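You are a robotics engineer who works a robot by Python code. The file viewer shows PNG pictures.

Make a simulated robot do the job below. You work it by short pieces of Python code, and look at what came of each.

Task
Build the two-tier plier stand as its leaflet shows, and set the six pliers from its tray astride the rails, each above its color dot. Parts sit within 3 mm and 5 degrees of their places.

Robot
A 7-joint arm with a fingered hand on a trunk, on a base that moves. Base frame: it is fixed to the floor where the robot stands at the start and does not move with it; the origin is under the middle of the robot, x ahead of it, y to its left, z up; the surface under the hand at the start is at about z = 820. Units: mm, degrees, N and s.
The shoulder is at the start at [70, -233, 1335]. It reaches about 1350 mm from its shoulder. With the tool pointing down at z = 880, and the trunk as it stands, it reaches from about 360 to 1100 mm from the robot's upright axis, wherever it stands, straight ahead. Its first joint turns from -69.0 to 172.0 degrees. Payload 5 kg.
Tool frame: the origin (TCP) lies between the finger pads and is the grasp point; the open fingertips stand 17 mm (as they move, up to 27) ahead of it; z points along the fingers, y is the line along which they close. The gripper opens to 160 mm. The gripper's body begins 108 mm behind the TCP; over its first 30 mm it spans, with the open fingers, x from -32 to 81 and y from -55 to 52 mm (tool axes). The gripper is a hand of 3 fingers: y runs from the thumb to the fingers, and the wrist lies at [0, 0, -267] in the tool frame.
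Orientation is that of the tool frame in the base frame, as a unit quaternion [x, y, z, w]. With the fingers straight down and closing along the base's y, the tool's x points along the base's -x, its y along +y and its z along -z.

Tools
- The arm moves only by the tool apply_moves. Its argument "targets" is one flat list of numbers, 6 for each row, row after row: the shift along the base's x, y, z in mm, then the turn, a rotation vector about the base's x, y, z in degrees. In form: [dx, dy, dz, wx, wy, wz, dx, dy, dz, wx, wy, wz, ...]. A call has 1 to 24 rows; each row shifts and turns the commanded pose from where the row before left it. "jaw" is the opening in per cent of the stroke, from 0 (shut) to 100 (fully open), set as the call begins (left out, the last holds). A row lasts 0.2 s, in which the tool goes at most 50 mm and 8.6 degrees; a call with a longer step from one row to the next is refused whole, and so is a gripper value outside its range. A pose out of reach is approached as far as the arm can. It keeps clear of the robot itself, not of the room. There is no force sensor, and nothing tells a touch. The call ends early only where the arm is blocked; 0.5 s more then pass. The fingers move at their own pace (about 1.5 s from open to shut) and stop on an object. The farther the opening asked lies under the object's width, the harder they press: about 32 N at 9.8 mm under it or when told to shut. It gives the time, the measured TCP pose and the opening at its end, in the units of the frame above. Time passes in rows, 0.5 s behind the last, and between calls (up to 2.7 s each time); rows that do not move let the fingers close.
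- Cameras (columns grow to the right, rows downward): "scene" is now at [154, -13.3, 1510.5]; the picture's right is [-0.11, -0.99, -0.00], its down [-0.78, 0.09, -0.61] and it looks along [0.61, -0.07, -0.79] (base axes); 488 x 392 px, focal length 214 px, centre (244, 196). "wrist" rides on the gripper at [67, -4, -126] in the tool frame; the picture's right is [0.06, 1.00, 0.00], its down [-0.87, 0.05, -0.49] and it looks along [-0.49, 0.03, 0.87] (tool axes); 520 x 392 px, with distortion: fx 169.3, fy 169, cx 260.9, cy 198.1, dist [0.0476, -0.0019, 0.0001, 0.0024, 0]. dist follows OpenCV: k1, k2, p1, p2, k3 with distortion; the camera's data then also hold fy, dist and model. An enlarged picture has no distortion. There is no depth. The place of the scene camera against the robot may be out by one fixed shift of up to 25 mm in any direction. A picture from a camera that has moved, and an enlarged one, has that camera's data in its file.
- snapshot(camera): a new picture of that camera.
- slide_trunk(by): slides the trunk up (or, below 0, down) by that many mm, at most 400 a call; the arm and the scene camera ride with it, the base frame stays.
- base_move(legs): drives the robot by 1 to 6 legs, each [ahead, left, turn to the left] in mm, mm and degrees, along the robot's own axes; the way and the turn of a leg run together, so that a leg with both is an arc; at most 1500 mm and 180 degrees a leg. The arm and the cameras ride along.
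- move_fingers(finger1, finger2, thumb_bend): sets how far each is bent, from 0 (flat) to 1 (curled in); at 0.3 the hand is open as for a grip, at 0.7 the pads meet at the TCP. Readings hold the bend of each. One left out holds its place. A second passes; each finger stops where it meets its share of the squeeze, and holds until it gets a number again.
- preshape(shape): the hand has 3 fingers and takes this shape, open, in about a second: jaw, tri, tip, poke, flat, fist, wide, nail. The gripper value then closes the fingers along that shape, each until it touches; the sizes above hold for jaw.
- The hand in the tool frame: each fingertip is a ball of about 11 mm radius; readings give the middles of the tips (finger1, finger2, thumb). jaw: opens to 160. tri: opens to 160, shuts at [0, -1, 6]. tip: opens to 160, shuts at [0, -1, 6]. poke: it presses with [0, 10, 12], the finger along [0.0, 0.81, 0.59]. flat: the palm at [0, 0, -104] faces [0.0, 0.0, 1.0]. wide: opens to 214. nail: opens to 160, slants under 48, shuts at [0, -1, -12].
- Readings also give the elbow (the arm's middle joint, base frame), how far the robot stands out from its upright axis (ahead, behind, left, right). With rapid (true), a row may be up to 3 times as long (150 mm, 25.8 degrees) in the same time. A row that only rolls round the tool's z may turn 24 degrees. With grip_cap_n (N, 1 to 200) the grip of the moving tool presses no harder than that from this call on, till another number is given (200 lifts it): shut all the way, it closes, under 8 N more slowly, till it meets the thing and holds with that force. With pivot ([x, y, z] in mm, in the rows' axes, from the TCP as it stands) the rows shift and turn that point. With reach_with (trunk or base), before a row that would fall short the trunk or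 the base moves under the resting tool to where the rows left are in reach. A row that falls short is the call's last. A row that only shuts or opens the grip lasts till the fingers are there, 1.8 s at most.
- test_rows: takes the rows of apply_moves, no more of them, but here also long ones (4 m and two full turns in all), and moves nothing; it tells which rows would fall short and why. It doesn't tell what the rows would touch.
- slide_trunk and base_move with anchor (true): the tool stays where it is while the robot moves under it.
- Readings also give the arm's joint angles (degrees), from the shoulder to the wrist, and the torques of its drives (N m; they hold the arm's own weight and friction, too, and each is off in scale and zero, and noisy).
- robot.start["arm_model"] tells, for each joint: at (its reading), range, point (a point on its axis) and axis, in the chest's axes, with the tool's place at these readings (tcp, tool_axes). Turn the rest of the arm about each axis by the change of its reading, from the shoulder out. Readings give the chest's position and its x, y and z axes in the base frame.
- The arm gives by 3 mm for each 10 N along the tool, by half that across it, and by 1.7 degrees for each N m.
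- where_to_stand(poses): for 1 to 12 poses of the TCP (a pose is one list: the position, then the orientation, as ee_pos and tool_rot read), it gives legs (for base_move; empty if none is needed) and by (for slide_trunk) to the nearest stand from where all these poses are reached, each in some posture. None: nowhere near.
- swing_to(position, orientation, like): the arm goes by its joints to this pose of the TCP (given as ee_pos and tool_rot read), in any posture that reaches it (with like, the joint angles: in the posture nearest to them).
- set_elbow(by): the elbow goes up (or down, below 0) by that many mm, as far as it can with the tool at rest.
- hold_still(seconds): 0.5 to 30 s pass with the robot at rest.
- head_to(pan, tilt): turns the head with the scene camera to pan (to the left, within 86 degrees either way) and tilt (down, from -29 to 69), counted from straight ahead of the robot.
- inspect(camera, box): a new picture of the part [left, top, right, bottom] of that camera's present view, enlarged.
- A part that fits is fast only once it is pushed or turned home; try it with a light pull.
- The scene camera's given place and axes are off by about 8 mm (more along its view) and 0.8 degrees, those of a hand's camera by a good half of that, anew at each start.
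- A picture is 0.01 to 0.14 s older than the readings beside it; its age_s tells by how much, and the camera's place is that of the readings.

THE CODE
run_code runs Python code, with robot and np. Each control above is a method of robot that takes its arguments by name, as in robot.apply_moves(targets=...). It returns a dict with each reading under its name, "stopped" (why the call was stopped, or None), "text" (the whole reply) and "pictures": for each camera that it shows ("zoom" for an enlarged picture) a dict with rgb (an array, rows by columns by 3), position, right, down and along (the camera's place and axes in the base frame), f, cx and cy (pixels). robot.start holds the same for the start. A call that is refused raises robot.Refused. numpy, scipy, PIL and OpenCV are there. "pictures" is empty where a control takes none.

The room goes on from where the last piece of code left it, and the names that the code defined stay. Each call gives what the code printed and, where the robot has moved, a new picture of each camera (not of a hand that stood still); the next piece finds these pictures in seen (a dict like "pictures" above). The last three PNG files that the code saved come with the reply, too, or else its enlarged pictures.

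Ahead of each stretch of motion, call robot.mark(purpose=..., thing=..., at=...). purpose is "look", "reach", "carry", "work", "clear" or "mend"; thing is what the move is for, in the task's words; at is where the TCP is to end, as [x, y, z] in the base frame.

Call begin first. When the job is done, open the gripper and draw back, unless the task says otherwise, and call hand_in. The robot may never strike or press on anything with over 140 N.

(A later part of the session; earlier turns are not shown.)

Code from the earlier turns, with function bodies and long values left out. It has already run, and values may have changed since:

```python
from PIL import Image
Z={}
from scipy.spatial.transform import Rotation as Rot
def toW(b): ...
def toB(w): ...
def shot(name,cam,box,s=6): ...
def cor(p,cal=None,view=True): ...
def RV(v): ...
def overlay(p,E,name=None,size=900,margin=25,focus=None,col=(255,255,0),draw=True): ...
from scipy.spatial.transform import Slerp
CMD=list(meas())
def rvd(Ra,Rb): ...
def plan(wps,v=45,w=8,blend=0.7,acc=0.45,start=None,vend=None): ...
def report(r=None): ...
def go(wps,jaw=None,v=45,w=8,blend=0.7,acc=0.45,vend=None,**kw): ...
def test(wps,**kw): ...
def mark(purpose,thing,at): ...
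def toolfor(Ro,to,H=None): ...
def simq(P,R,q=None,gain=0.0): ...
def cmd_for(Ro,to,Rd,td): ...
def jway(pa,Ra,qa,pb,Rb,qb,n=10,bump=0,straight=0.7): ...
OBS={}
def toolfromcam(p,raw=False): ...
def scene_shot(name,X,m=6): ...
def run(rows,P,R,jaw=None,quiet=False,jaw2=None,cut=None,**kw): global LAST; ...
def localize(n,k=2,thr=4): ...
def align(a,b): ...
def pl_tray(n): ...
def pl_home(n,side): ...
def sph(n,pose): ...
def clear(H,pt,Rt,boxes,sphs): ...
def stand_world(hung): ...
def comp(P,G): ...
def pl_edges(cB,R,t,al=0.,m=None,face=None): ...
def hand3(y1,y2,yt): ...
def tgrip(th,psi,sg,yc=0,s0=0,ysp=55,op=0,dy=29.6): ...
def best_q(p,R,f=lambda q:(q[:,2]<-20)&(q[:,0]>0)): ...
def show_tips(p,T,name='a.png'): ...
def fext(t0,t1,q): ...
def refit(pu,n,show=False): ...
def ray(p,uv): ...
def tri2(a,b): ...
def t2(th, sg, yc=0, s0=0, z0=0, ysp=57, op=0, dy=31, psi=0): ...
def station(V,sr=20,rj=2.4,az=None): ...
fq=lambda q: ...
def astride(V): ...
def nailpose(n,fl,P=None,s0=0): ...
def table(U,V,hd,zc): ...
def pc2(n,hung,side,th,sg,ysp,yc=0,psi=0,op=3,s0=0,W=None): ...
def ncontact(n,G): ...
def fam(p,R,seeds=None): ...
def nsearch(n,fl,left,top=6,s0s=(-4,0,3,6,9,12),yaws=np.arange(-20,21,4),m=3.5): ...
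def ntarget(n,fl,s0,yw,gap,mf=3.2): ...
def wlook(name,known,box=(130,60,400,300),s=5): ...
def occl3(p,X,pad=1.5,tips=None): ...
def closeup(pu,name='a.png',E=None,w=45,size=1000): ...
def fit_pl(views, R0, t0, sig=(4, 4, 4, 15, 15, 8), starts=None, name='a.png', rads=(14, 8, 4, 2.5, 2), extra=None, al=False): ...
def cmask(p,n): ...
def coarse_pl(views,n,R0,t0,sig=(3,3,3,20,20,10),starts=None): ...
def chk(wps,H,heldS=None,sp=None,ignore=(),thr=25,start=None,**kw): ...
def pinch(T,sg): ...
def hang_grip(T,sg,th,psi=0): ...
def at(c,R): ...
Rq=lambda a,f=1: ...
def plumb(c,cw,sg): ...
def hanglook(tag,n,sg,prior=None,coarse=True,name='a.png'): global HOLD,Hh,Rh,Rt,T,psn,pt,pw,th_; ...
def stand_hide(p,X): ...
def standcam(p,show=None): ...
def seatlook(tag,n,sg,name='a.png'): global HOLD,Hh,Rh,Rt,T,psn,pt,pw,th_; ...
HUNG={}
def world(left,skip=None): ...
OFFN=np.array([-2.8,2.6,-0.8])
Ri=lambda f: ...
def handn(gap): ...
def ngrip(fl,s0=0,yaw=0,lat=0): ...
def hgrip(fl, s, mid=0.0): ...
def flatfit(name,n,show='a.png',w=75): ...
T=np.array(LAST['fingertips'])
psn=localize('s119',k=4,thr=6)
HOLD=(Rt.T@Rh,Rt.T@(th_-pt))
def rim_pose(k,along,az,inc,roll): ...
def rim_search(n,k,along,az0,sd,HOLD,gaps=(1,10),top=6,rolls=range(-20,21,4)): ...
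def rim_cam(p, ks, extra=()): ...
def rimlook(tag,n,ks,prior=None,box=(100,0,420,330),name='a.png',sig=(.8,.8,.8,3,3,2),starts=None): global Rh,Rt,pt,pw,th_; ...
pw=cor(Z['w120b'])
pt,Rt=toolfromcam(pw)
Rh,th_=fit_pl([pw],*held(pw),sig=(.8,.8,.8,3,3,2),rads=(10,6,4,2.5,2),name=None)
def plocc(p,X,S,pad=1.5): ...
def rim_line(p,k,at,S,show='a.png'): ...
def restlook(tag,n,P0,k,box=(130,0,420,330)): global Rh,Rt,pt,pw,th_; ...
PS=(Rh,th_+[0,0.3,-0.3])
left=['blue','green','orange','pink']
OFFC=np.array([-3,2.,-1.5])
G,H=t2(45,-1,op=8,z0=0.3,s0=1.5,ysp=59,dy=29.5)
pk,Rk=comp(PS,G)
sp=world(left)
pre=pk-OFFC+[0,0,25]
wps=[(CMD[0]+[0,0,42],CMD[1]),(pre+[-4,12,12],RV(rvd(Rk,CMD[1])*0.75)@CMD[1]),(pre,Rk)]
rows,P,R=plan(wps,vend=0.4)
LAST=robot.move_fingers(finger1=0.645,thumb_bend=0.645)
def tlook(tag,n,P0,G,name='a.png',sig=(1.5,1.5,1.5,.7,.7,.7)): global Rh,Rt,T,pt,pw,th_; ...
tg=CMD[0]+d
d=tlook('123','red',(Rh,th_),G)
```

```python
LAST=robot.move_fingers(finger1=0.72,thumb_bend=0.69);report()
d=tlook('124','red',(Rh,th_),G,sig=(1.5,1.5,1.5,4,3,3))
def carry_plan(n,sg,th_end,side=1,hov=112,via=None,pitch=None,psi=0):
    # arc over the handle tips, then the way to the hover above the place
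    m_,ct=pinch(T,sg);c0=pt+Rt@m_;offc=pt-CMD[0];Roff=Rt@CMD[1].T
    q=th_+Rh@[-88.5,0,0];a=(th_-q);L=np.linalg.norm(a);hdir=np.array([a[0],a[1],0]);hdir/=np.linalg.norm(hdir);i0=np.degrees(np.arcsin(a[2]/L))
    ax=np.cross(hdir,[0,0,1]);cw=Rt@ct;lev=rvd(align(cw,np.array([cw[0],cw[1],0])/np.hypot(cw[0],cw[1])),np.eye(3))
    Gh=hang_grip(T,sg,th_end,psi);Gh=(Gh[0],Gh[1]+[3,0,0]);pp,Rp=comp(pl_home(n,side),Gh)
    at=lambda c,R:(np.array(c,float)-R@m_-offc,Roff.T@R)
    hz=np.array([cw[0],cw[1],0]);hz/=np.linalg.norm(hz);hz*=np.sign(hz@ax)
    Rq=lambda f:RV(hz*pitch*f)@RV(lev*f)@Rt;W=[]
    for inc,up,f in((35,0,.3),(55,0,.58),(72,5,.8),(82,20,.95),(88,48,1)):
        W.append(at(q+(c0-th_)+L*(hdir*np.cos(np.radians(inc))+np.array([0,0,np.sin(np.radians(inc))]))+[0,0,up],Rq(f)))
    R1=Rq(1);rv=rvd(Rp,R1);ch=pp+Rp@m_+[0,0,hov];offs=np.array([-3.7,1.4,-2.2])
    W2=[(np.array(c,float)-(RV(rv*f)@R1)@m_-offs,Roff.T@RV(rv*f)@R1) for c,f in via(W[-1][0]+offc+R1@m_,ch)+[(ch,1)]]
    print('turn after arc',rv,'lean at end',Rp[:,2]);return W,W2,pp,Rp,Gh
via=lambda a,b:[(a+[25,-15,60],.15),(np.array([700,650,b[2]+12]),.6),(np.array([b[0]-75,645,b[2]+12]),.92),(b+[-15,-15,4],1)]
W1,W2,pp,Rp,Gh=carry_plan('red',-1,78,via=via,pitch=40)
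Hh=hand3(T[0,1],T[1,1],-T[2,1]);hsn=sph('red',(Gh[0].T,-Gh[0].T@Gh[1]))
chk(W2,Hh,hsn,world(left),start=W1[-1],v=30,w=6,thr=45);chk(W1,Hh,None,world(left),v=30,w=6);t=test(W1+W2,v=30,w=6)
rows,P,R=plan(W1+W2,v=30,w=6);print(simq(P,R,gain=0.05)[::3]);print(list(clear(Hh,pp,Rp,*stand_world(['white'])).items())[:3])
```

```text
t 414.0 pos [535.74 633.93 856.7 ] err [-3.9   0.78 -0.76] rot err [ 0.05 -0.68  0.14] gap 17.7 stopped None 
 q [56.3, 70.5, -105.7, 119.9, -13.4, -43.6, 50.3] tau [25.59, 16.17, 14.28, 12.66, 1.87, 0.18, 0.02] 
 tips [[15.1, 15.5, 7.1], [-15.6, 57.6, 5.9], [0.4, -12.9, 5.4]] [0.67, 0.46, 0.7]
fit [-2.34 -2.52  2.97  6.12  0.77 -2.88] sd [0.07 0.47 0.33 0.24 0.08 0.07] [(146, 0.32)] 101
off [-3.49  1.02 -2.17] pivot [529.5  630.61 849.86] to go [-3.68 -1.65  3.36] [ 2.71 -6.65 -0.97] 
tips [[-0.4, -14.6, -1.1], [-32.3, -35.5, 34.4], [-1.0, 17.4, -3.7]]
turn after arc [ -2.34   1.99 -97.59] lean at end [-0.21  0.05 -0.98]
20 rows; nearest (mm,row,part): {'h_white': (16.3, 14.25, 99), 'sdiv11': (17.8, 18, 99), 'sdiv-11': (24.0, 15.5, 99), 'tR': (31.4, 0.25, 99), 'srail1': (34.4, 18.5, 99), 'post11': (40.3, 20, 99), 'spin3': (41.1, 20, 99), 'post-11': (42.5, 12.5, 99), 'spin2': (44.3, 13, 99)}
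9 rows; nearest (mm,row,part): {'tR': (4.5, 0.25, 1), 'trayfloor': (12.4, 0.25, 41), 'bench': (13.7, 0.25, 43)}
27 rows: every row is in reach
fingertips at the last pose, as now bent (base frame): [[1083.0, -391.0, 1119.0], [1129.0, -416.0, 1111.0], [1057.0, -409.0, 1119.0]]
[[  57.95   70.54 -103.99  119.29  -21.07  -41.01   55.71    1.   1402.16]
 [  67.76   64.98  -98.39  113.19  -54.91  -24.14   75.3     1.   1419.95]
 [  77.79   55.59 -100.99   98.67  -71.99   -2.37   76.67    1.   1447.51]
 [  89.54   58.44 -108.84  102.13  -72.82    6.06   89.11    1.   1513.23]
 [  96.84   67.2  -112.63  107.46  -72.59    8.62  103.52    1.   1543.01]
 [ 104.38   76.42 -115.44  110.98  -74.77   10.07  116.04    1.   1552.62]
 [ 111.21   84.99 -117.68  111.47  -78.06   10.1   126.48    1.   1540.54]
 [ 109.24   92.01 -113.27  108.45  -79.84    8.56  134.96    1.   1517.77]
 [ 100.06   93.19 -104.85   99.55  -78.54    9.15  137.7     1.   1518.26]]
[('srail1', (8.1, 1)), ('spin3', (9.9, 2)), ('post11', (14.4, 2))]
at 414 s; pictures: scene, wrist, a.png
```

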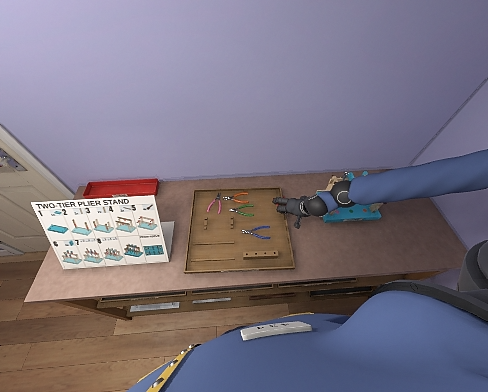

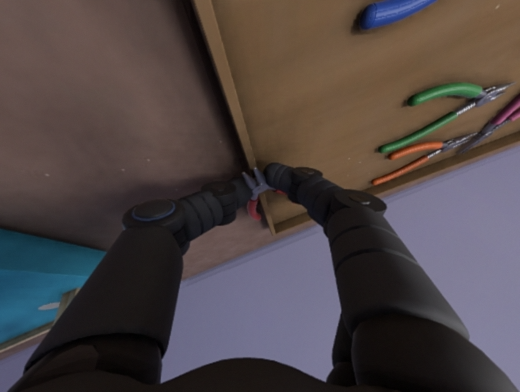

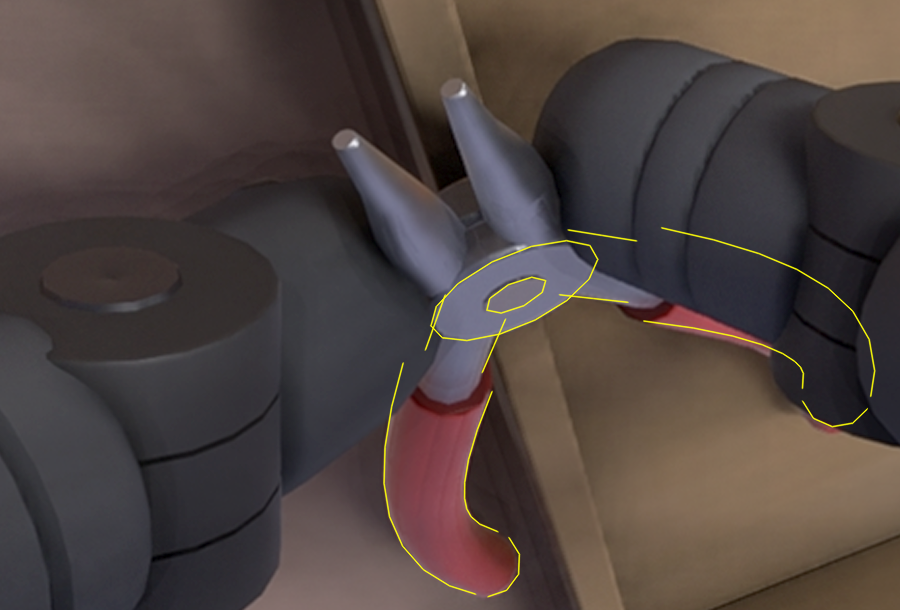

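```python
via=lambda a,b:[(a+[25,-22,60],.15),(np.array([700,640,b[2]+4]),.6),(np.array([b[0]-65,636,b[2]+6]),.92),(b+[-8,-24,3],1)]
W1,W2,pp,Rp,Gh=carry_plan('red',-1,70,via=via,pitch=42,hov=110);hsn=sph('red',(Gh[0].T,-Gh[0].T@Gh[1]))
m=chk(W2,Hh,hsn,world(left),start=W1[-1],v=30,w=6,thr=35);t=test(W1+W2,v=30,w=6)
def plan2(parts,acc=0.35,vend=0.2):
    # several stretches with their own speeds, joined without a stop
    P=[CMD[0]];R=[CMD[1]];S=[0]
    for wps,v,w in parts:
        for p,r in wps: S.append(S[-1]+max(np.linalg.norm(p-P[-1])/v,np.linalg.norm(rvd(r,R[-1]))/w,1e-3));P.append(np.array(p,float));R.append(r)
    S=np.array(S);s=np.linspace(0,S[-1],int(S[-1]/0.01)+1);PPs=np.stack([np.interp(s,S,np.array(P)[:,a]) for a in range(3)],1);Q=Slerp(S,Rot.from_matrix(np.array(R)))(s).as_quat()
    for i in range(1,len(Q)):
        if Q[i]@Q[i-1]<0: Q[i]*=-1
    k=min(110,len(s)//3)
    def sm(A):
        E=np.r_[2*A[0]-A[k:0:-1],A,2*A[-1]-A[-2:-k-2:-1]];ker=np.hanning(2*k+1);ker/=ker.sum();return np.stack([np.convolve(E[:,a],ker,'valid') for a in range(A.shape[1])],1)
    PPs=sm(PPs);Q=sm(Q);N=1
    while True:
        sp_=np.minimum(1,np.minimum(acc*(np.arange(N)+1),vend*(np.arange(N)[::-1]+0.7)))
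        if sp_.sum()>=S[-1]: break
        N+=1
    ss=np.r_[0,np.cumsum(sp_)]/sp_.sum()*S[-1];Pq=np.stack([np.interp(ss,s,PPs[:,a]) for a in range(3)],1);Rq=Rot.from_quat(np.stack([np.interp(ss,s,Q[:,a]) for a in range(4)],1)).as_matrix()
    Pq[0]=P[0];Rq[0]=R[0];Pq[-1]=P[-1];Rq[-1]=R[-1]
    return np.array([np.r_[toW(Pq[i+1]-Pq[i]),toW(rvd(Rq[i+1],Rq[i]))] for i in range(N)]),Pq[1:],Rq[1:]
rows,P,R=plan2([(W1,24,6),(W2,36,7.5)],vend=0.25);print(len(rows),simq(P,R,gain=0.05)[-1])
if m>15 and 'every row' in t['text']:
    mark('carry','red pliers',pp)
    if len(rows)<=24: run(rows,P,R)
    else:
        go(W1,v=24,w=6,vend=0.4)
        Z['w125']=shot('w125','wrist',[170,120,350,280],s=4);Image.fromarray(Z['w125']['rgb']).save('a.png')
```

```text
turn after arc [ -7.52   6.39 -97.41] lean at end [-0.34  0.05 -0.94]
20 rows; nearest (mm,row,part): {'sdiv11': (14.6, 17.5, 99), 'sdiv-11': (19.3, 14.75, 99), 'h_white': (19.7, 14, 99), 'srail1': (30.2, 18.5, 99), 'tR': (31.9, 0.25, 99)}
28 rows: every row is in reach
fingertips at the last pose, as now bent (base frame): [[1084.0, -391.0, 1117.0], [1128.0, -415.0, 1103.0], [1057.0, -409.0, 1117.0]]
26 [  92.42   92.39 -100.07   90.73  -74.84   18.8   131.9     1.   1520.88]
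at 414 s; pictures: scene, wrist
```

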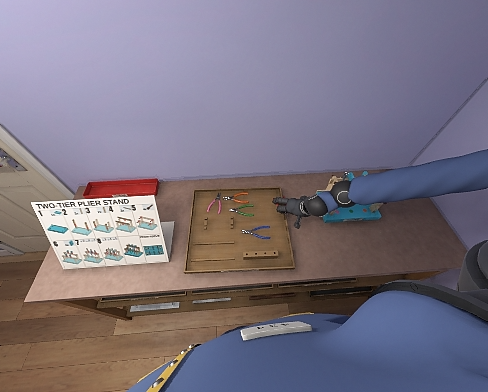

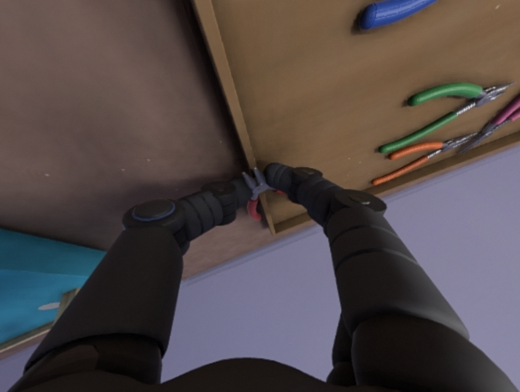

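```python
mark('carry','red pliers',pp)
go(W1,v=24,w=6,vend=0.35)
def airlook(tag,n,sg,name='a.png'):
    global pw,psn,pt,Rt,T,HOLD,Hh,Rh,th_
    Z['w'+tag]=shot('w'+tag,'wrist',[150,90,380,330],s=5);pw=cor(Z['w'+tag]);pt,Rt=toolfromcam(pw)
    T=np.array(LAST['fingertips']);m_,ct=pinch(T,sg);c1=pt+Rt@m_;Hh=hand3(T[0,1],T[1,1],-T[2,1])
    scene_shot('s'+tag,np.array([c1+[-70,0,40],c1+[70,0,40],c1+[-90,-60,-140],c1+[110,90,-140]]),m=14);psn=localize('s'+tag,k=4,thr=6)
    R0,t0=plumb(c1-[0,0,2],Rt@ct,sg)
    R1,t1=coarse_pl([pw,psn],n,R0,t0,sig=(2,2,2,8,20,15),starts=[[0,0,0,0,q,y] for q in(-12,0,12) for y in(-8,8)])
    Rh,th_=fit_pl([pw,psn],R1,t1,sig=(1.5,1.5,1.5,4,4,4),starts=[np.array([0,0,0,r,q,0]) for q in(-1.5,1.5) for r in(-2,2)],rads=(8,4,2.5,2),name=name)
    HOLD=(Rt.T@Rh,Rt.T@(th_-pt));print('pivot',th_,'off plumb (pitch, in-plane)',np.degrees(np.arcsin(Rh[2,2])),np.degrees(np.arcsin(Rh[2,1])),'\npinch',((T@Rt.T+pt-th_)@Rh)[[1 if sg>0 else 0,2]].round(1).tolist())
airlook('125','red',-1)
pp,Rp=toolfor(*pl_home('red',1));print(pp,Rp[:,2],best_q(pp,Rp),best_q(pp+[0,0,105],Rp),list(clear(Hh,pp,Rp,*stand_world(['white'])).items())[:3],rvd(Rp,Rt))
```

```text
t 416.6 pos [522.32 720.96 970.9 ] err [-3.76  0.57 -0.48] rot err [-0.18  0.07  0.29] gap 17.7 stopped None 
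 q [85.2, 53.0, -107.9, 96.5, -73.4, 5.6, 77.1] tau [43.36, 2.68, 18.01, 2.05, -0.3, 0.38, 0.25] 
 tips [[14.8, 14.9, 5.8], [-15.6, 57.6, 5.9], [0.4, -14.1, 3.7]] [0.68, 0.46, 0.68]
localize s125 14 specks [ 1.09  3.05 -1.35] [-0.   -0.05  0.01] med px 0.10
coarse [-0.03  0.21  0.15  4.09 25.01 -1.06] 78.2
fit [-3.09 -0.25  0.76  2.72 -2.39  0.44] sd [0.14 0.12 0.28 0.14 0.08 0.11] [(84, 0.37), (238, 0.41)] 182
pivot [517.18 713.58 964.32] off plumb (pitch, in-plane) 22.411171013555087 2.8393643757788047 
pinch [[1.1, -13.0, 1.6], [1.2, 19.2, -2.3]]
[ 914.    688.8  1004.56] [-0.55  0.12 -0.83] (35, [70, 91, -99, 84, -47, 35, 137]) (32, [31, 97, -54, 89, -52, 38, 140]) [('spin3', (-1.6, 2)), ('srail1', (4.1, 1)), ('post11', (7.1, 2))] [ -18.46   18.27 -102.2 ]
at 417 s; pictures: scene, wrist, a.png
```

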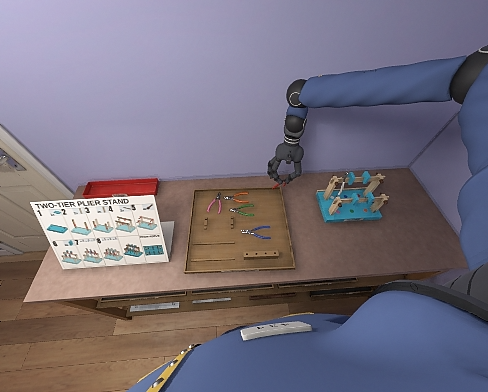

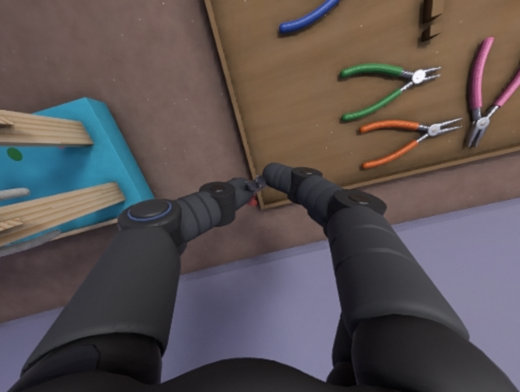

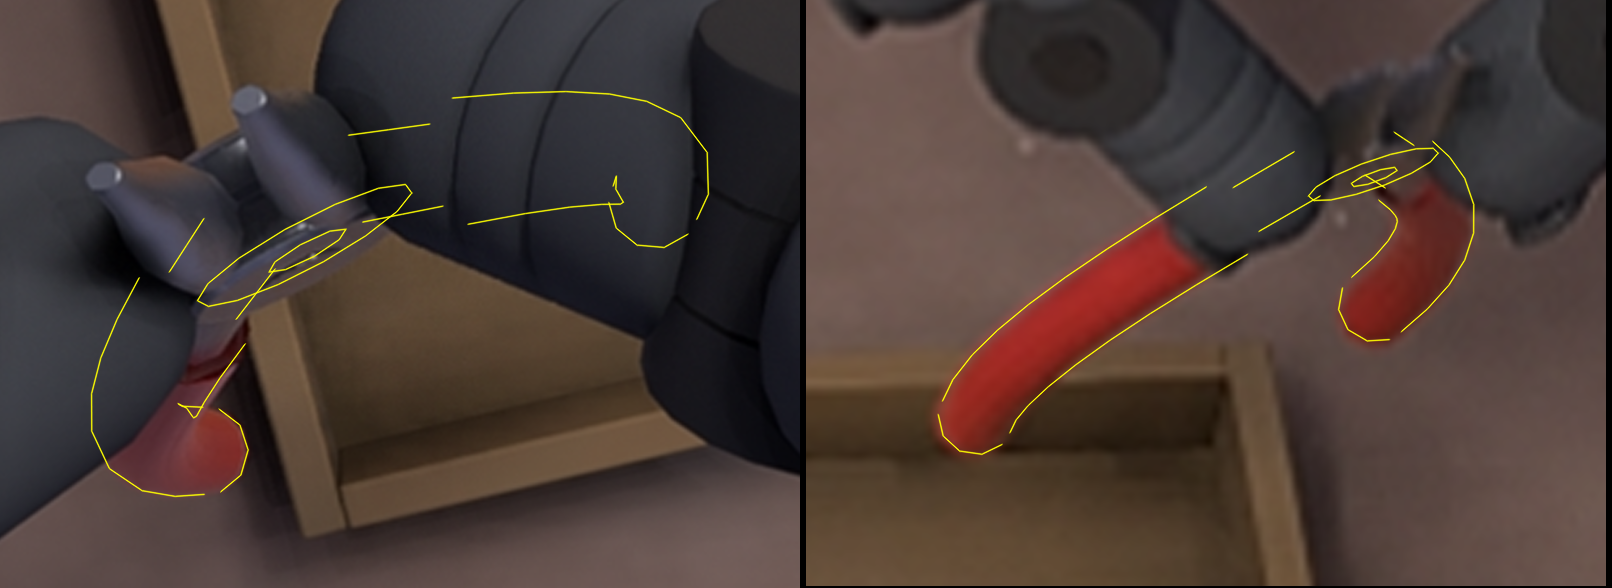

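```python
W=stand_world(['white']);m_,ct=pinch(T,-1)
Hc=(HOLD[0],HOLD[1]+HOLD[0]@[0,2.2,0])
for ys in(57.6,64,70,76):
    H2=hand3(T[0,1],ys,-T[2,1]);pp,Rp=toolfor(*pl_home('red',1),H=Hc)
    print(ys,[list(clear(H2,pp+[0,0,dz],Rp,*W).items())[:2] for dz in(0,10)])
```

```text
57.6 [[('spin3', (-0.1, 2)), ('srail1', (5.6, 1))], [('spin3', (0.8, 2)), ('post11', (9.3, 2))]]
64 [[('srail1', (5.6, 1)), ('spin3', (6.3, 2))], [('spin3', (6.2, 2)), ('sdiv11', (11.6, 43))]]
70 [[('srail1', (5.6, 1)), ('sdiv11', (11.6, 43))], [('sdiv11', (11.6, 43)), ('spin3', (11.7, 2))]]
76 [[('srail1', (5.6, 1)), ('sdiv11', (11.6, 43))], [('sdiv11', (11.6, 43)), ('srail1', (12.4, 41))]]
at 417 s; pictures: none, as the robot has not moved
```

```python
LAST=robot.move_fingers(finger2=0.41);report()
HOLD=Hc;pp,Rp=toolfor(*pl_home('red',1));Roff=Rt@CMD[1].T;Rc_=Roff.T@Rp;hs=sph('red',HOLD);offs=np.array([-3.7,1.4,-2.2])
Hh=hand3(T[0,1],69,-T[2,1]);td=pl_home('red',1)[1];b=td+[0,0,104];rv=rvd(Rc_,CMD[1])
def hp(c,f): R=RV(rv*f)@CMD[1];return (np.array(c,float)-R@HOLD[1]-offs,R)
wps=[hp(th_+[30,-22,58],.17),hp([700,640,b[2]+8],.6),hp([b[0]-55,630,b[2]+10],.9),hp(b+[-2,-40,8],1),hp(b,1)]
m=chk(wps,Hh,hs,world(left),v=33,w=7,thr=35);t=test(wps,v=33,w=7)
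ok=abs(LAST['fingertips'][0][1]-LAST['fingertips'][2][1]-29)<3
if m>12 and 'every row' in t['text'] and ok:
    mark('carry','red pliers',pp);go(wps,v=33,w=7,acc=0.35,vend=0.25);hanglook('126','red',-1)
```

```text
t 417.8 pos [522.65 720.17 968.8 ] err [-3.43 -0.22 -2.58] rot err [-0.13  0.16  0.17] gap 18.0 stopped None 
 q [85.1, 52.9, -107.9, 96.5, -73.4, 5.5, 77.2] tau [44.75, 2.73, 19.42, 3.72, 0.04, 0.37, -0.01] 
 tips [[14.8, 11.8, 5.1], [-14.6, 67.7, 6.7], [0.1, -16.9, 6.2]] [0.69, 0.41, 0.68]
19 rows; nearest (mm,row,part): {'sdiv11': (14.6, 16, 99), 'h_white': (18.3, 12.75, 99), 'sdiv-11': (18.4, 13.5, 99), 'srail1': (26.0, 17.75, 99), 'post11': (33.9, 18.5, 99), 'post-11': (34.1, 11.5, 99), 'spin3': (34.4, 19, 99)}
19 rows: every row is in reach
fingertips at the last pose, as now bent (base frame): [[1081.0, -392.0, 1110.0], [1134.0, -415.0, 1082.0], [1052.0, -406.0, 1108.0]]
t 422.4 pos [ 914.96  689.4  1106.6 ] err [-2.68 -0.17 -4.15] rot err [ 0.38 -0.01  0.43] gap 16.8 stopped None 
 q [99.6, 96.2, -111.9, 88.9, -63.8, 30.6, 134.8] tau [15.08, -8.49, 18.81, 0.48, 1.32, 0.51, 0.12] 
 tips [[14.6, 13.8, 6.2], [-14.6, 67.7, 6.7], [-0.5, -13.7, 4.2]] [0.68, 0.41, 0.68]
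localize s126 17 specks [ 0.91  3.4  -0.01] [ 0.   -0.01 -0.01] med px 0.12
coarse [-1.56 -0.77 -4.44 -2.88 -4.55  0.93] 15.4
fit [ 1.85  0.3   0.82 -0.47 -0.97 -0.67] sd [0.05 0.14 0.12 0.13 0.07 0.12] [(46, 0.66), (266, 0.38)] 224
off [-2.17 -0.42 -2.98] pivot [ 908.49  694.42 1103.06] to home [ -1.78   2.32 -99.63] [-0.77 -5.41  3.17] 
pinch [[4.5, -14.8, -0.6], [3.7, 16.6, -1.4]]
at 422 s; pictures: scene, wrist, a.png
```

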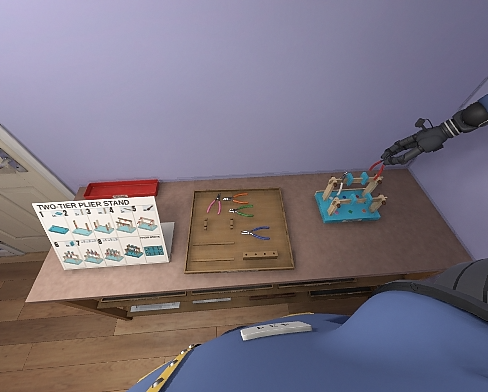

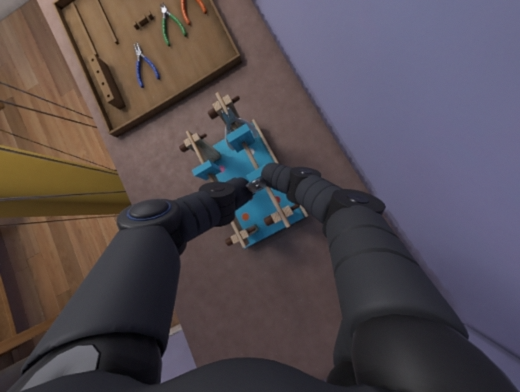

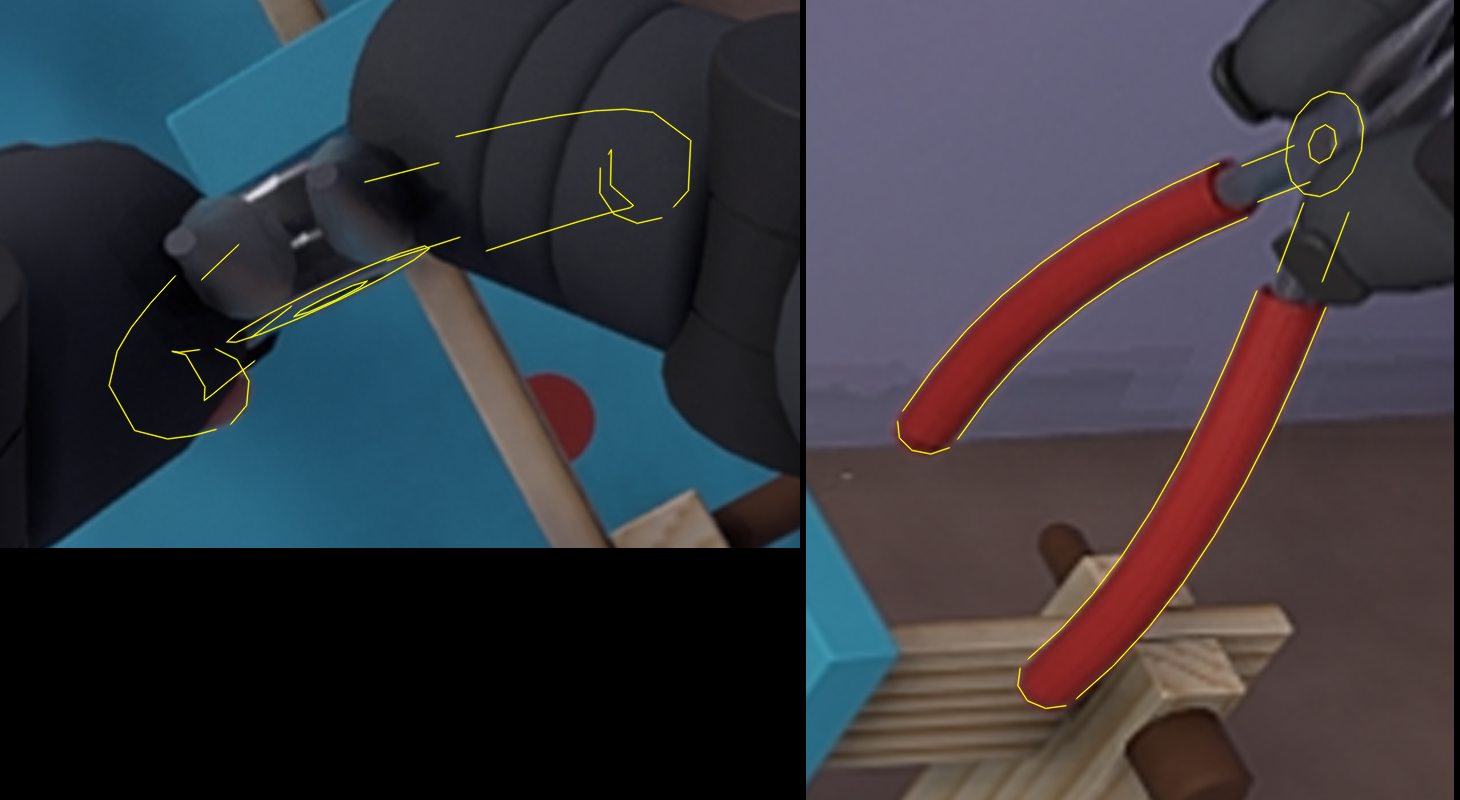

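```python
CUR='red';Rd,td=pl_home('red',1);tg,Rg=cmd_for(Rh,th_+[-0.5,0.8,0],Rd,td+[0,0,8])
OFFC=pt-CMD[0];wps=[(tg+[0,0,62],Rg),(tg,Rg)]
m=chk(wps,Hh,None,world(left),v=22)
if m>3: go(wps,v=22,w=4,vend=0.25);seatlook('127','red',-1)
```

```text
6 rows; nearest (mm,row,part): {'spin3': (7.4, 6, 2), 'srail1': (12.5, 6, 41), 'sdiv11': (13.3, 5, 43), 'post11': (20.5, 6, 2)}
t 424.2 pos [ 911.83  691.95 1018.1 ] err [-4.05  0.22 -1.97] rot err [ 0.05 -0.01  0.54] gap 16.7 stopped None 
 q [95.8, 91.4, -118.7, 86.9, -55.7, 27.6, 133.4] tau [17.15, -5.5, 18.39, 0.68, 1.18, 0.82, -0.15] 
 tips [[14.6, 13.8, 6.2], [-14.6, 67.7, 6.7], [-0.5, -13.7, 4.2]] [0.68, 0.41, 0.68]
standcam wrist (np.float64(619.4515542816497), array([-0.31,  0.95, -0.16, -0.15, -0.02, -0.05]), 1112, np.float64(0.41603521373123314))
localize s127 8 specks [ 1.11  2.8  -0.04] [ 0.01 -0.02  0.01] med px 0.12
standcam scene (np.float64(1765.1757696412003), array([ 0.11, -0.65, -0.46,  0.01,  0.01, -0.  ]), 2261, np.float64(0.22214959649363156))
fit [ 0.42  1.    0.16 -0.67 -1.06 -0.37] sd [0.04 0.18 0.17 0.31 0.11 0.16] [(44, 0.41), (151, 0.23)] 139
off [-2.26 -0.08 -2.31] pivot [ 907.24  697.44 1012.51] to home [-0.52 -0.69 -9.09] [ 0.43 -1.18  0.41] 
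pinch [[4.4, -13.8, -1.2], [3.4, 17.7, -1.7]]
at 424 s; pictures: scene, wrist, a.png
```

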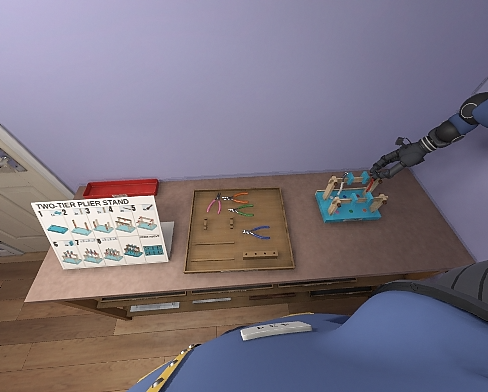

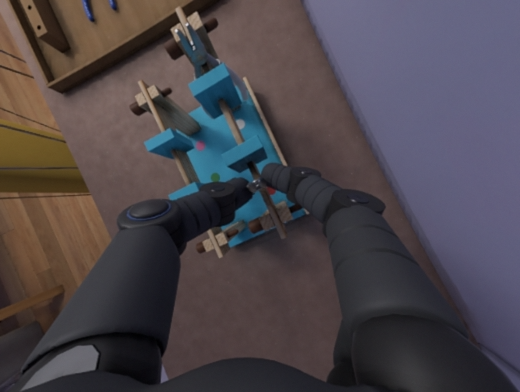

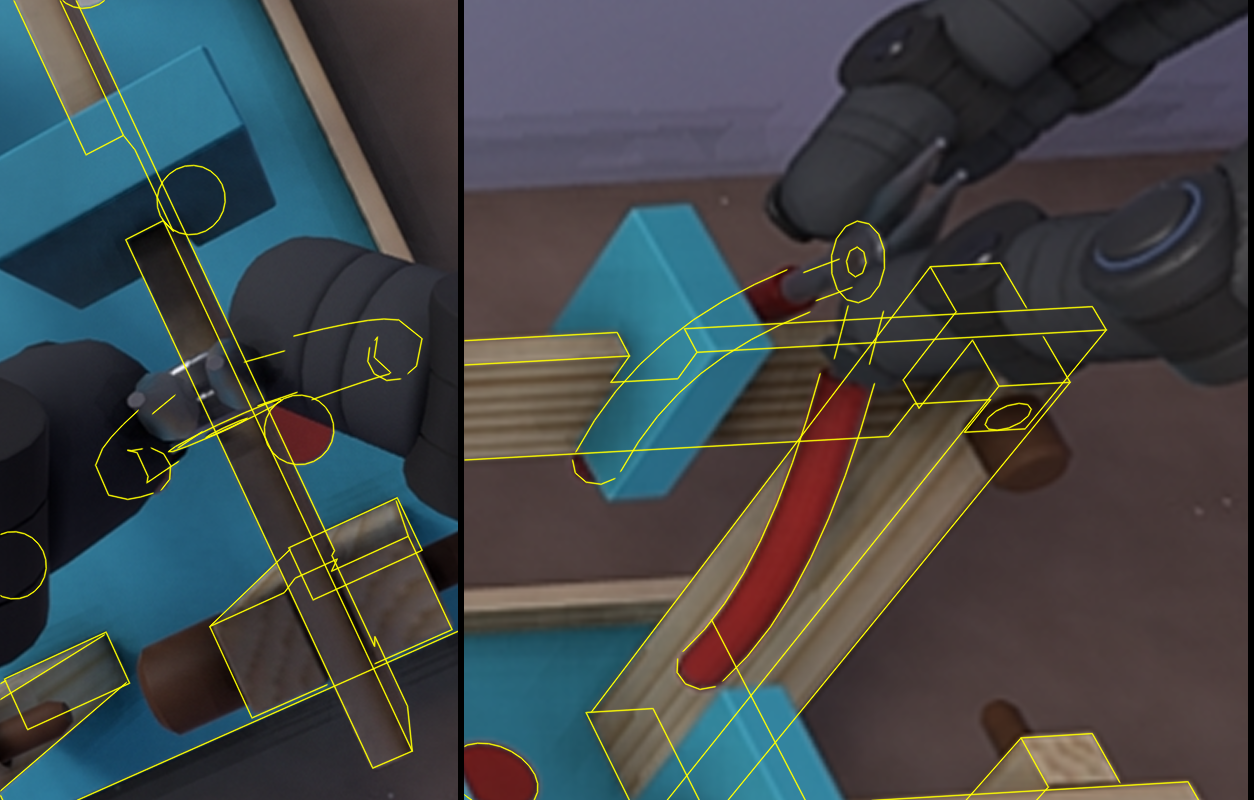

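```python
def seat(n,d,rot=(0,0,0)):
    Rg=RV(rot)@CMD[1];tg=th_+d+RV(rot)@(CMD[0]-th_);t0=LAST['joint torques']
    go([(tg+[0,0,-d[2]*0.5],Rg),(tg,Rg)],v=4.5,vend=0.3);print('dF',fext(t0,LAST['joint torques'],LAST['joint angles']))
seat('red',np.array([-0.5,-0.1,-9.2]),(0,-1,0.3))
mark('clear','red pliers',CMD[0]+[10,0,55])
LAST=robot.move_fingers(finger1=0.635,thumb_bend=0.645);report()
HUNG['red']=pl_home('red',1);CUR=None
seatlook('128','red',-1)
```

```text
t 425.7 pos [ 910.79  692.36 1008.3 ] err [-4.49  0.69 -2.72] rot err [-0.1   0.11  0.24] gap 16.7 stopped None 
 q [95.1, 91.0, -119.0, 87.2, -54.8, 26.6, 134.0] tau [17.95, -4.34, 18.48, -0.42, 0.99, 0.85, -0.28] 
 tips [[14.6, 13.8, 6.2], [-14.6, 67.7, 6.7], [-0.5, -13.7, 4.2]] [0.68, 0.41, 0.68]
dF [-1.64  0.85 -2.28]
t 426.6 pos [ 910.58  692.96 1008.8 ] err [-4.7   1.3  -2.22] rot err [-0.1   0.11  0.24] gap 35.1 stopped None 
 q [95.1, 90.9, -119.0, 87.1, -54.8, 26.6, 133.9] tau [16.9, -5.94, 18.44, 0.79, 1.02, 0.72, 0.17] 
 tips [[14.4, 24.2, 6.3], [-14.6, 67.7, 6.7], [-0.1, -24.0, 4.4]] [0.63, 0.41, 0.64]
standcam wrist (np.float64(591.1915554186751), array([ 0.25,  1.37, -0.22, -0.33, -0.1 ,  0.  ]), 1084, np.float64(0.4507936638059168))
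localize s128 8 specks [1.12 2.72 0.01] [ 0.02 -0.02  0.02] med px 0.12
standcam scene (np.float64(1736.5334203130517), array([ 0.63, -1.07,  0.12,  0.01,  0.04,  0.03]), 2223, np.float64(0.2383508309822366))
fit [-0.2   0.3  -0.72 -0.53 -0.75  0.89] sd [0.03 0.16 0.16 0.16 0.08 0.14] [(159, 0.99), (151, 0.21)] 164
off [-2.36 -0.26 -2.83] pivot [ 906.52  697.05 1002.71] to home [ 0.2  -0.3   0.72] [-0.88 -0.77  0.53] 
pinch [[2.3, -23.0, 3.8], [5.6, 26.2, -6.8]]
at 427 s; pictures: scene, wrist, a.png
```

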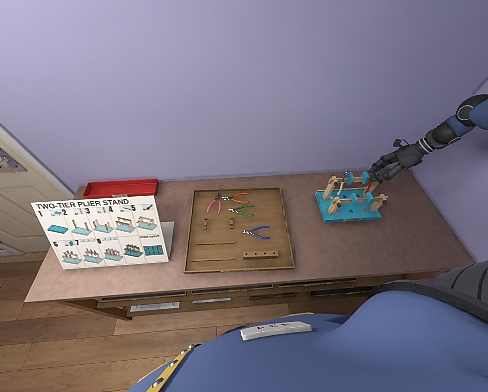

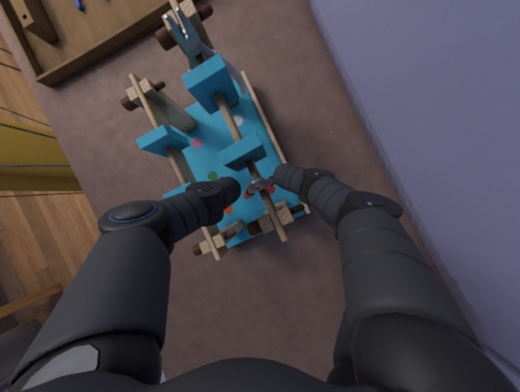

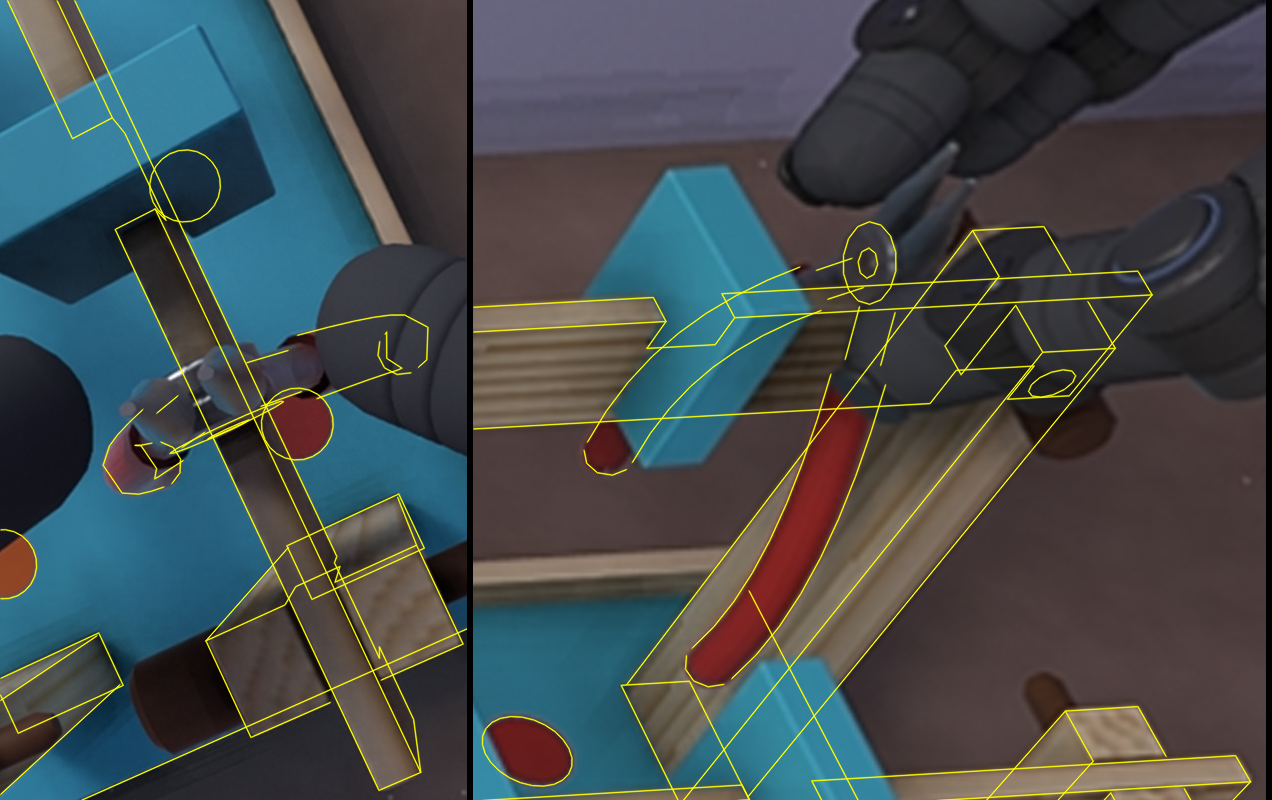

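```python
HUNG['red']=(Rh,th_)
azB=180+np.degrees(np.arctan2(OBS['tB'][2][1,0],OBS['tB'][2][0,0]));print(azB)
PB=rim_pose('tB',420,azB,13,6.5);S=sph('blue',PB);print(PB[1],(S[:,2]-S[:,3])[[34,61]],S[[34,61],:2])
for th in(30,36,42,48):
  for psi in(0,8):
    G,H=t2(th,1,op=8,ysp=69,s0=1.5,dy=29.5,psi=psi);pk,Rk=comp(PB,G);print(th,psi,best_q(pk,Rk),best_q(pk+[0,0,25],Rk)[0],list(clear(H,pk,Rk,OBS,world(left,'blue')).items())[:3])
for n in left:
    lf=left[left.index(n):]
    for nm,G,g in(('head',ngrip(-1,3,-6),18),('handle',hgrip(-1,68,.5),11)):
        pk,Rk=comp(pl_tray(n),G);print(n,nm,best_q(pk,Rk),list(clear(handn(g),pk,Rk,{k:v for k,v in OBS.items() if k not in('trayfloor','bench')},world(lf,n)).items())[:2])
```

```text
179.34626704697973
[415.02 783.91 846.43] [819.06 824.87] [[501.12 809.09]
 [501.87 756.75]]
30 0 (12, [82, 26, -123, 74, -72, 2, -53]) 11 [('bench', (7.7, 43)), ('tB', (9.8, 3)), ('trayfloor', (9.9, 42))]
30 8 (12, [82, 28, -121, 77, -71, -4, -59]) 12 [('bench', (8.6, 43)), ('trayfloor', (9.0, 42)), ('tB', (9.2, 3))]
36 0 (9, [83, 21, -127, 71, -74, 3, -52]) 9 [('bench', (7.4, 43)), ('tB', (9.8, 3)), ('trayfloor', (10.3, 42))]
36 8 (10, [83, 23, -125, 76, -73, -3, -56]) 10 [('bench', (8.2, 43)), ('tB', (9.2, 3)), ('trayfloor', (9.5, 42))]
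42 0 (7, [83, 16, -132, 68, -77, 5, -50]) 7 [('bench', (7.2, 43)), ('tB', (9.7, 3)), ('trayfloor', (10.9, 42))]
42 8 (8, [84, 18, -130, 73, -76, -2, -53]) 7 [('bench', (8.0, 43)), ('tB', (9.1, 3)), ('trayfloor', (10.0, 42))]
48 0 (4, [83, 11, -136, 64, -79, 7, -50]) 4 [('bench', (7.3, 43)), ('tB', (9.7, 3)), ('trayfloor', (11.6, 42))]
48 8 (5, [83, 13, -134, 70, -78, -1, -51]) 5 [('bench', (8.0, 43)), ('tB', (9.1, 3)), ('trayfloor', (10.7, 42))]
blue head (23, [73, 39, -115, 111, -60, -25, 4]) [('green', (27.5, 13)), ('block', (27.6, 11))]
blue handle (25, [72, 47, -117, 117, -58, -28, 1]) [('block', (3.1, 11)), ('tF', (66.6, 11))]
green head (24, [76, 31, -114, 95, -59, -14, -3]) [('hold2', (-4.1, 2)), ('orange', (2.2, 3))]
green handle (25, [76, 39, -116, 102, -58, -17, -4]) [('orange', (19.8, 13)), ('hold2', (35.9, 12))]
orange head (21, [74, 29, -108, 84, -63, -11, -13]) [('tB', (-6.1, 3)), ('pink', (11.4, 2))]
orange handle (21, [73, 37, -107, 92, -62, -15, -14]) [('tB', (19.1, 13)), ('hold2', (34.5, 12))]
pink head (20, [74, 24, -107, 79, -64, -10, 91]) [('tB', (-2.5, 2)), ('tL', (53.0, 11))]
pink handle (19, [74, 21, -108, 85, -64, -13, 99]) [('tL', (18.3, 11)), ('hold1', (41.7, 1))]
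at 427 s; pictures: none, as the robot has not moved
```

```python
Hh=hand3(24.2,67.7,24);OFFC=np.array([-3,1.5,-2.])
print([(yw,ncontact('blue',ngrip(-1,3,yw))) for yw in(-8,-6,-4)])
GAP=20;Gn=ngrip(-1,3,-6);pk,Rk=comp(pl_tray('blue'),Gn);pre=pk-OFFN+[0,0,20]
p1=CMD[0]+[6,0,55];qn=LAST['joint angles']
w=jway(p1,CMD[1],qn,pre+[10,3,70],Rk,[73,39,-115,111,-60,-25,4],n=10,bump=45)
wps=[(p1,CMD[1])]+w+[(pre,Rk)]
chk(wps[:1],Hh,None,world(left));chk(wps[1:-1],np.r_[Hh,handn(GAP)],None,world(left),start=wps[0],thr=40,w=8.3);test(wps,w=8.3)
rows,P,R=plan(wps,w=8.3,vend=0.35);print(len(rows),P[:4]);print(simq(P,R,gain=0.05)[::4])
```

```text
[(-8, [16.0, 17.0, 16.25]), (-6, [16.75, 16.5, 16.0]), (-4, [17.5, 15.75, 16.0])]
3 rows; nearest (mm,row,part): {'h_red': (7.5, 0.25, 3), 'spin3': (8.9, 0.25, 2), 'sdiv11': (9.2, 0.25, 3), 'srail1': (17.0, 0.25, 1), 'post11': (20.0, 0.25, 1)}
26 rows; nearest (mm,row,part): {'h_white': (17.1, 5.5, 41), 'h_red': (22.4, 0.5, 41), 'sdiv-11': (34.1, 5, 41), 'sdiv11': (37.2, 2.25, 41)}
29 rows: every row is in reach
fingertips at the last pose, as now bent (base frame): [[629.0, -35.0, 838.0], [577.0, -24.0, 837.0], [668.0, -4.0, 840.0]]
29 [[ 917.46  691.67 1031.02]
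 [ 917.06  691.2  1063.39]
 [ 895.43  688.59 1065.48]
 [ 872.19  685.8  1064.97]]
[[  95.04   91.25 -116.5    86.69  -57.81   26.67  133.43    1.   1512.74]
 [  93.95   89.   -109.53   95.19  -66.77   18.63  116.84    1.   1518.24]
 [  92.21   82.87 -107.93  104.16  -70.1    10.15   98.07    1.   1520.36]
 [  91.95   74.77 -110.09  111.33  -71.05    3.08   79.81    1.   1521.44]
 [  90.84   64.89 -113.17  116.43  -69.97   -3.7    61.3     1.   1517.78]
 [  87.62   54.11 -114.88  119.06  -68.24  -10.77   41.3     1.   1498.52]
 [  83.02   43.66 -115.34  119.38  -66.33  -18.04   18.72    1.   1461.54]
 [  74.37   38.81 -114.23  113.02  -62.76  -24.03    6.88    1.   1391.43]]
at 427 s; pictures: scene, wrist
```

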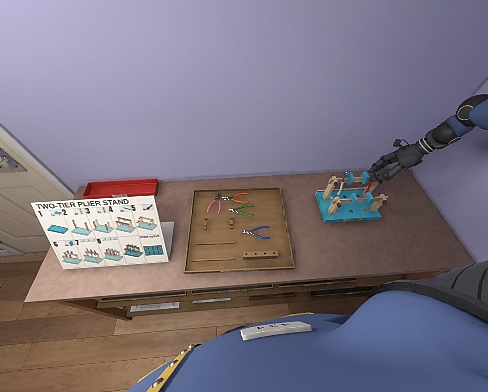

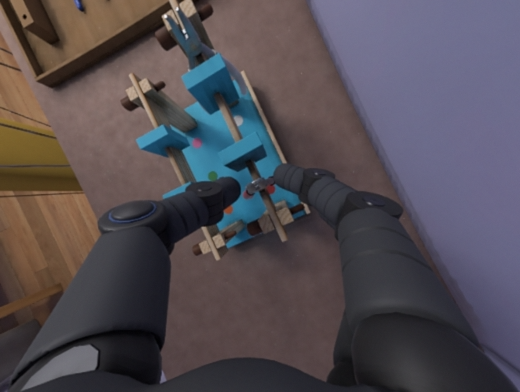

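```python
p1=CMD[0]+[6,0,64];w=jway(p1,CMD[1],qn,pre+[10,3,60],Rk,[73,39,-115,111,-60,-25,4],n=10,bump=40);wps=[(p1,CMD[1])]+w+[(pre,Rk)]
rows,P,R=plan(wps,w=8.4,vend=0.35);print(len(rows))
mark('reach','blue pliers',pk)
run(rows,P,R,jaw2=GAP/1.6,cut=max(3,len(rows)-24),grip_cap_n=10)
Z['w129']=shot('w129','wrist',[130,60,400,330],s=4);Pl,pt,Rt=flatfit('w129','blue',w=50);pk,Rk=comp(Pl,Gn);d=pk-pt;print('to go',d,rvd(Rk,Rt))
```

```text
29
t 434.0 pos [351.51 540.45 842.4 ] err [-5.75  1.03 -3.5 ] rot err [-0.06 -0.15  0.11] gap 19.3 stopped None 
 q [80.7, 36.2, -122.8, 114.4, -57.3, -22.1, 9.8] tau [45.75, 3.56, 15.5, 7.21, 0.5, 0.03, -0.03] 
 tips [[15.1, 20.5, -11.5], [-14.7, 19.3, -12.1], [0.1, -22.2, -12.9]] [0.71, 0.71, 0.56]
fit [ 0.53 -0.32 -0.54  0.35 -0.15  0.1 ] sd [0.1  0.04 0.25 0.23 0.17 0.04] [(252, 0.38)] 173
tool [352.42 541.97 843.96] off [-4.84  2.55 -1.94] [-0.13 -0.18  0.22] plier [357.97 541.44 829.52] 175.1795350518712
to go [  2.55  -0.3  -19.39] [-0.21  0.36 -0.11]
at 434 s; pictures: scene, wrist, a.png
```

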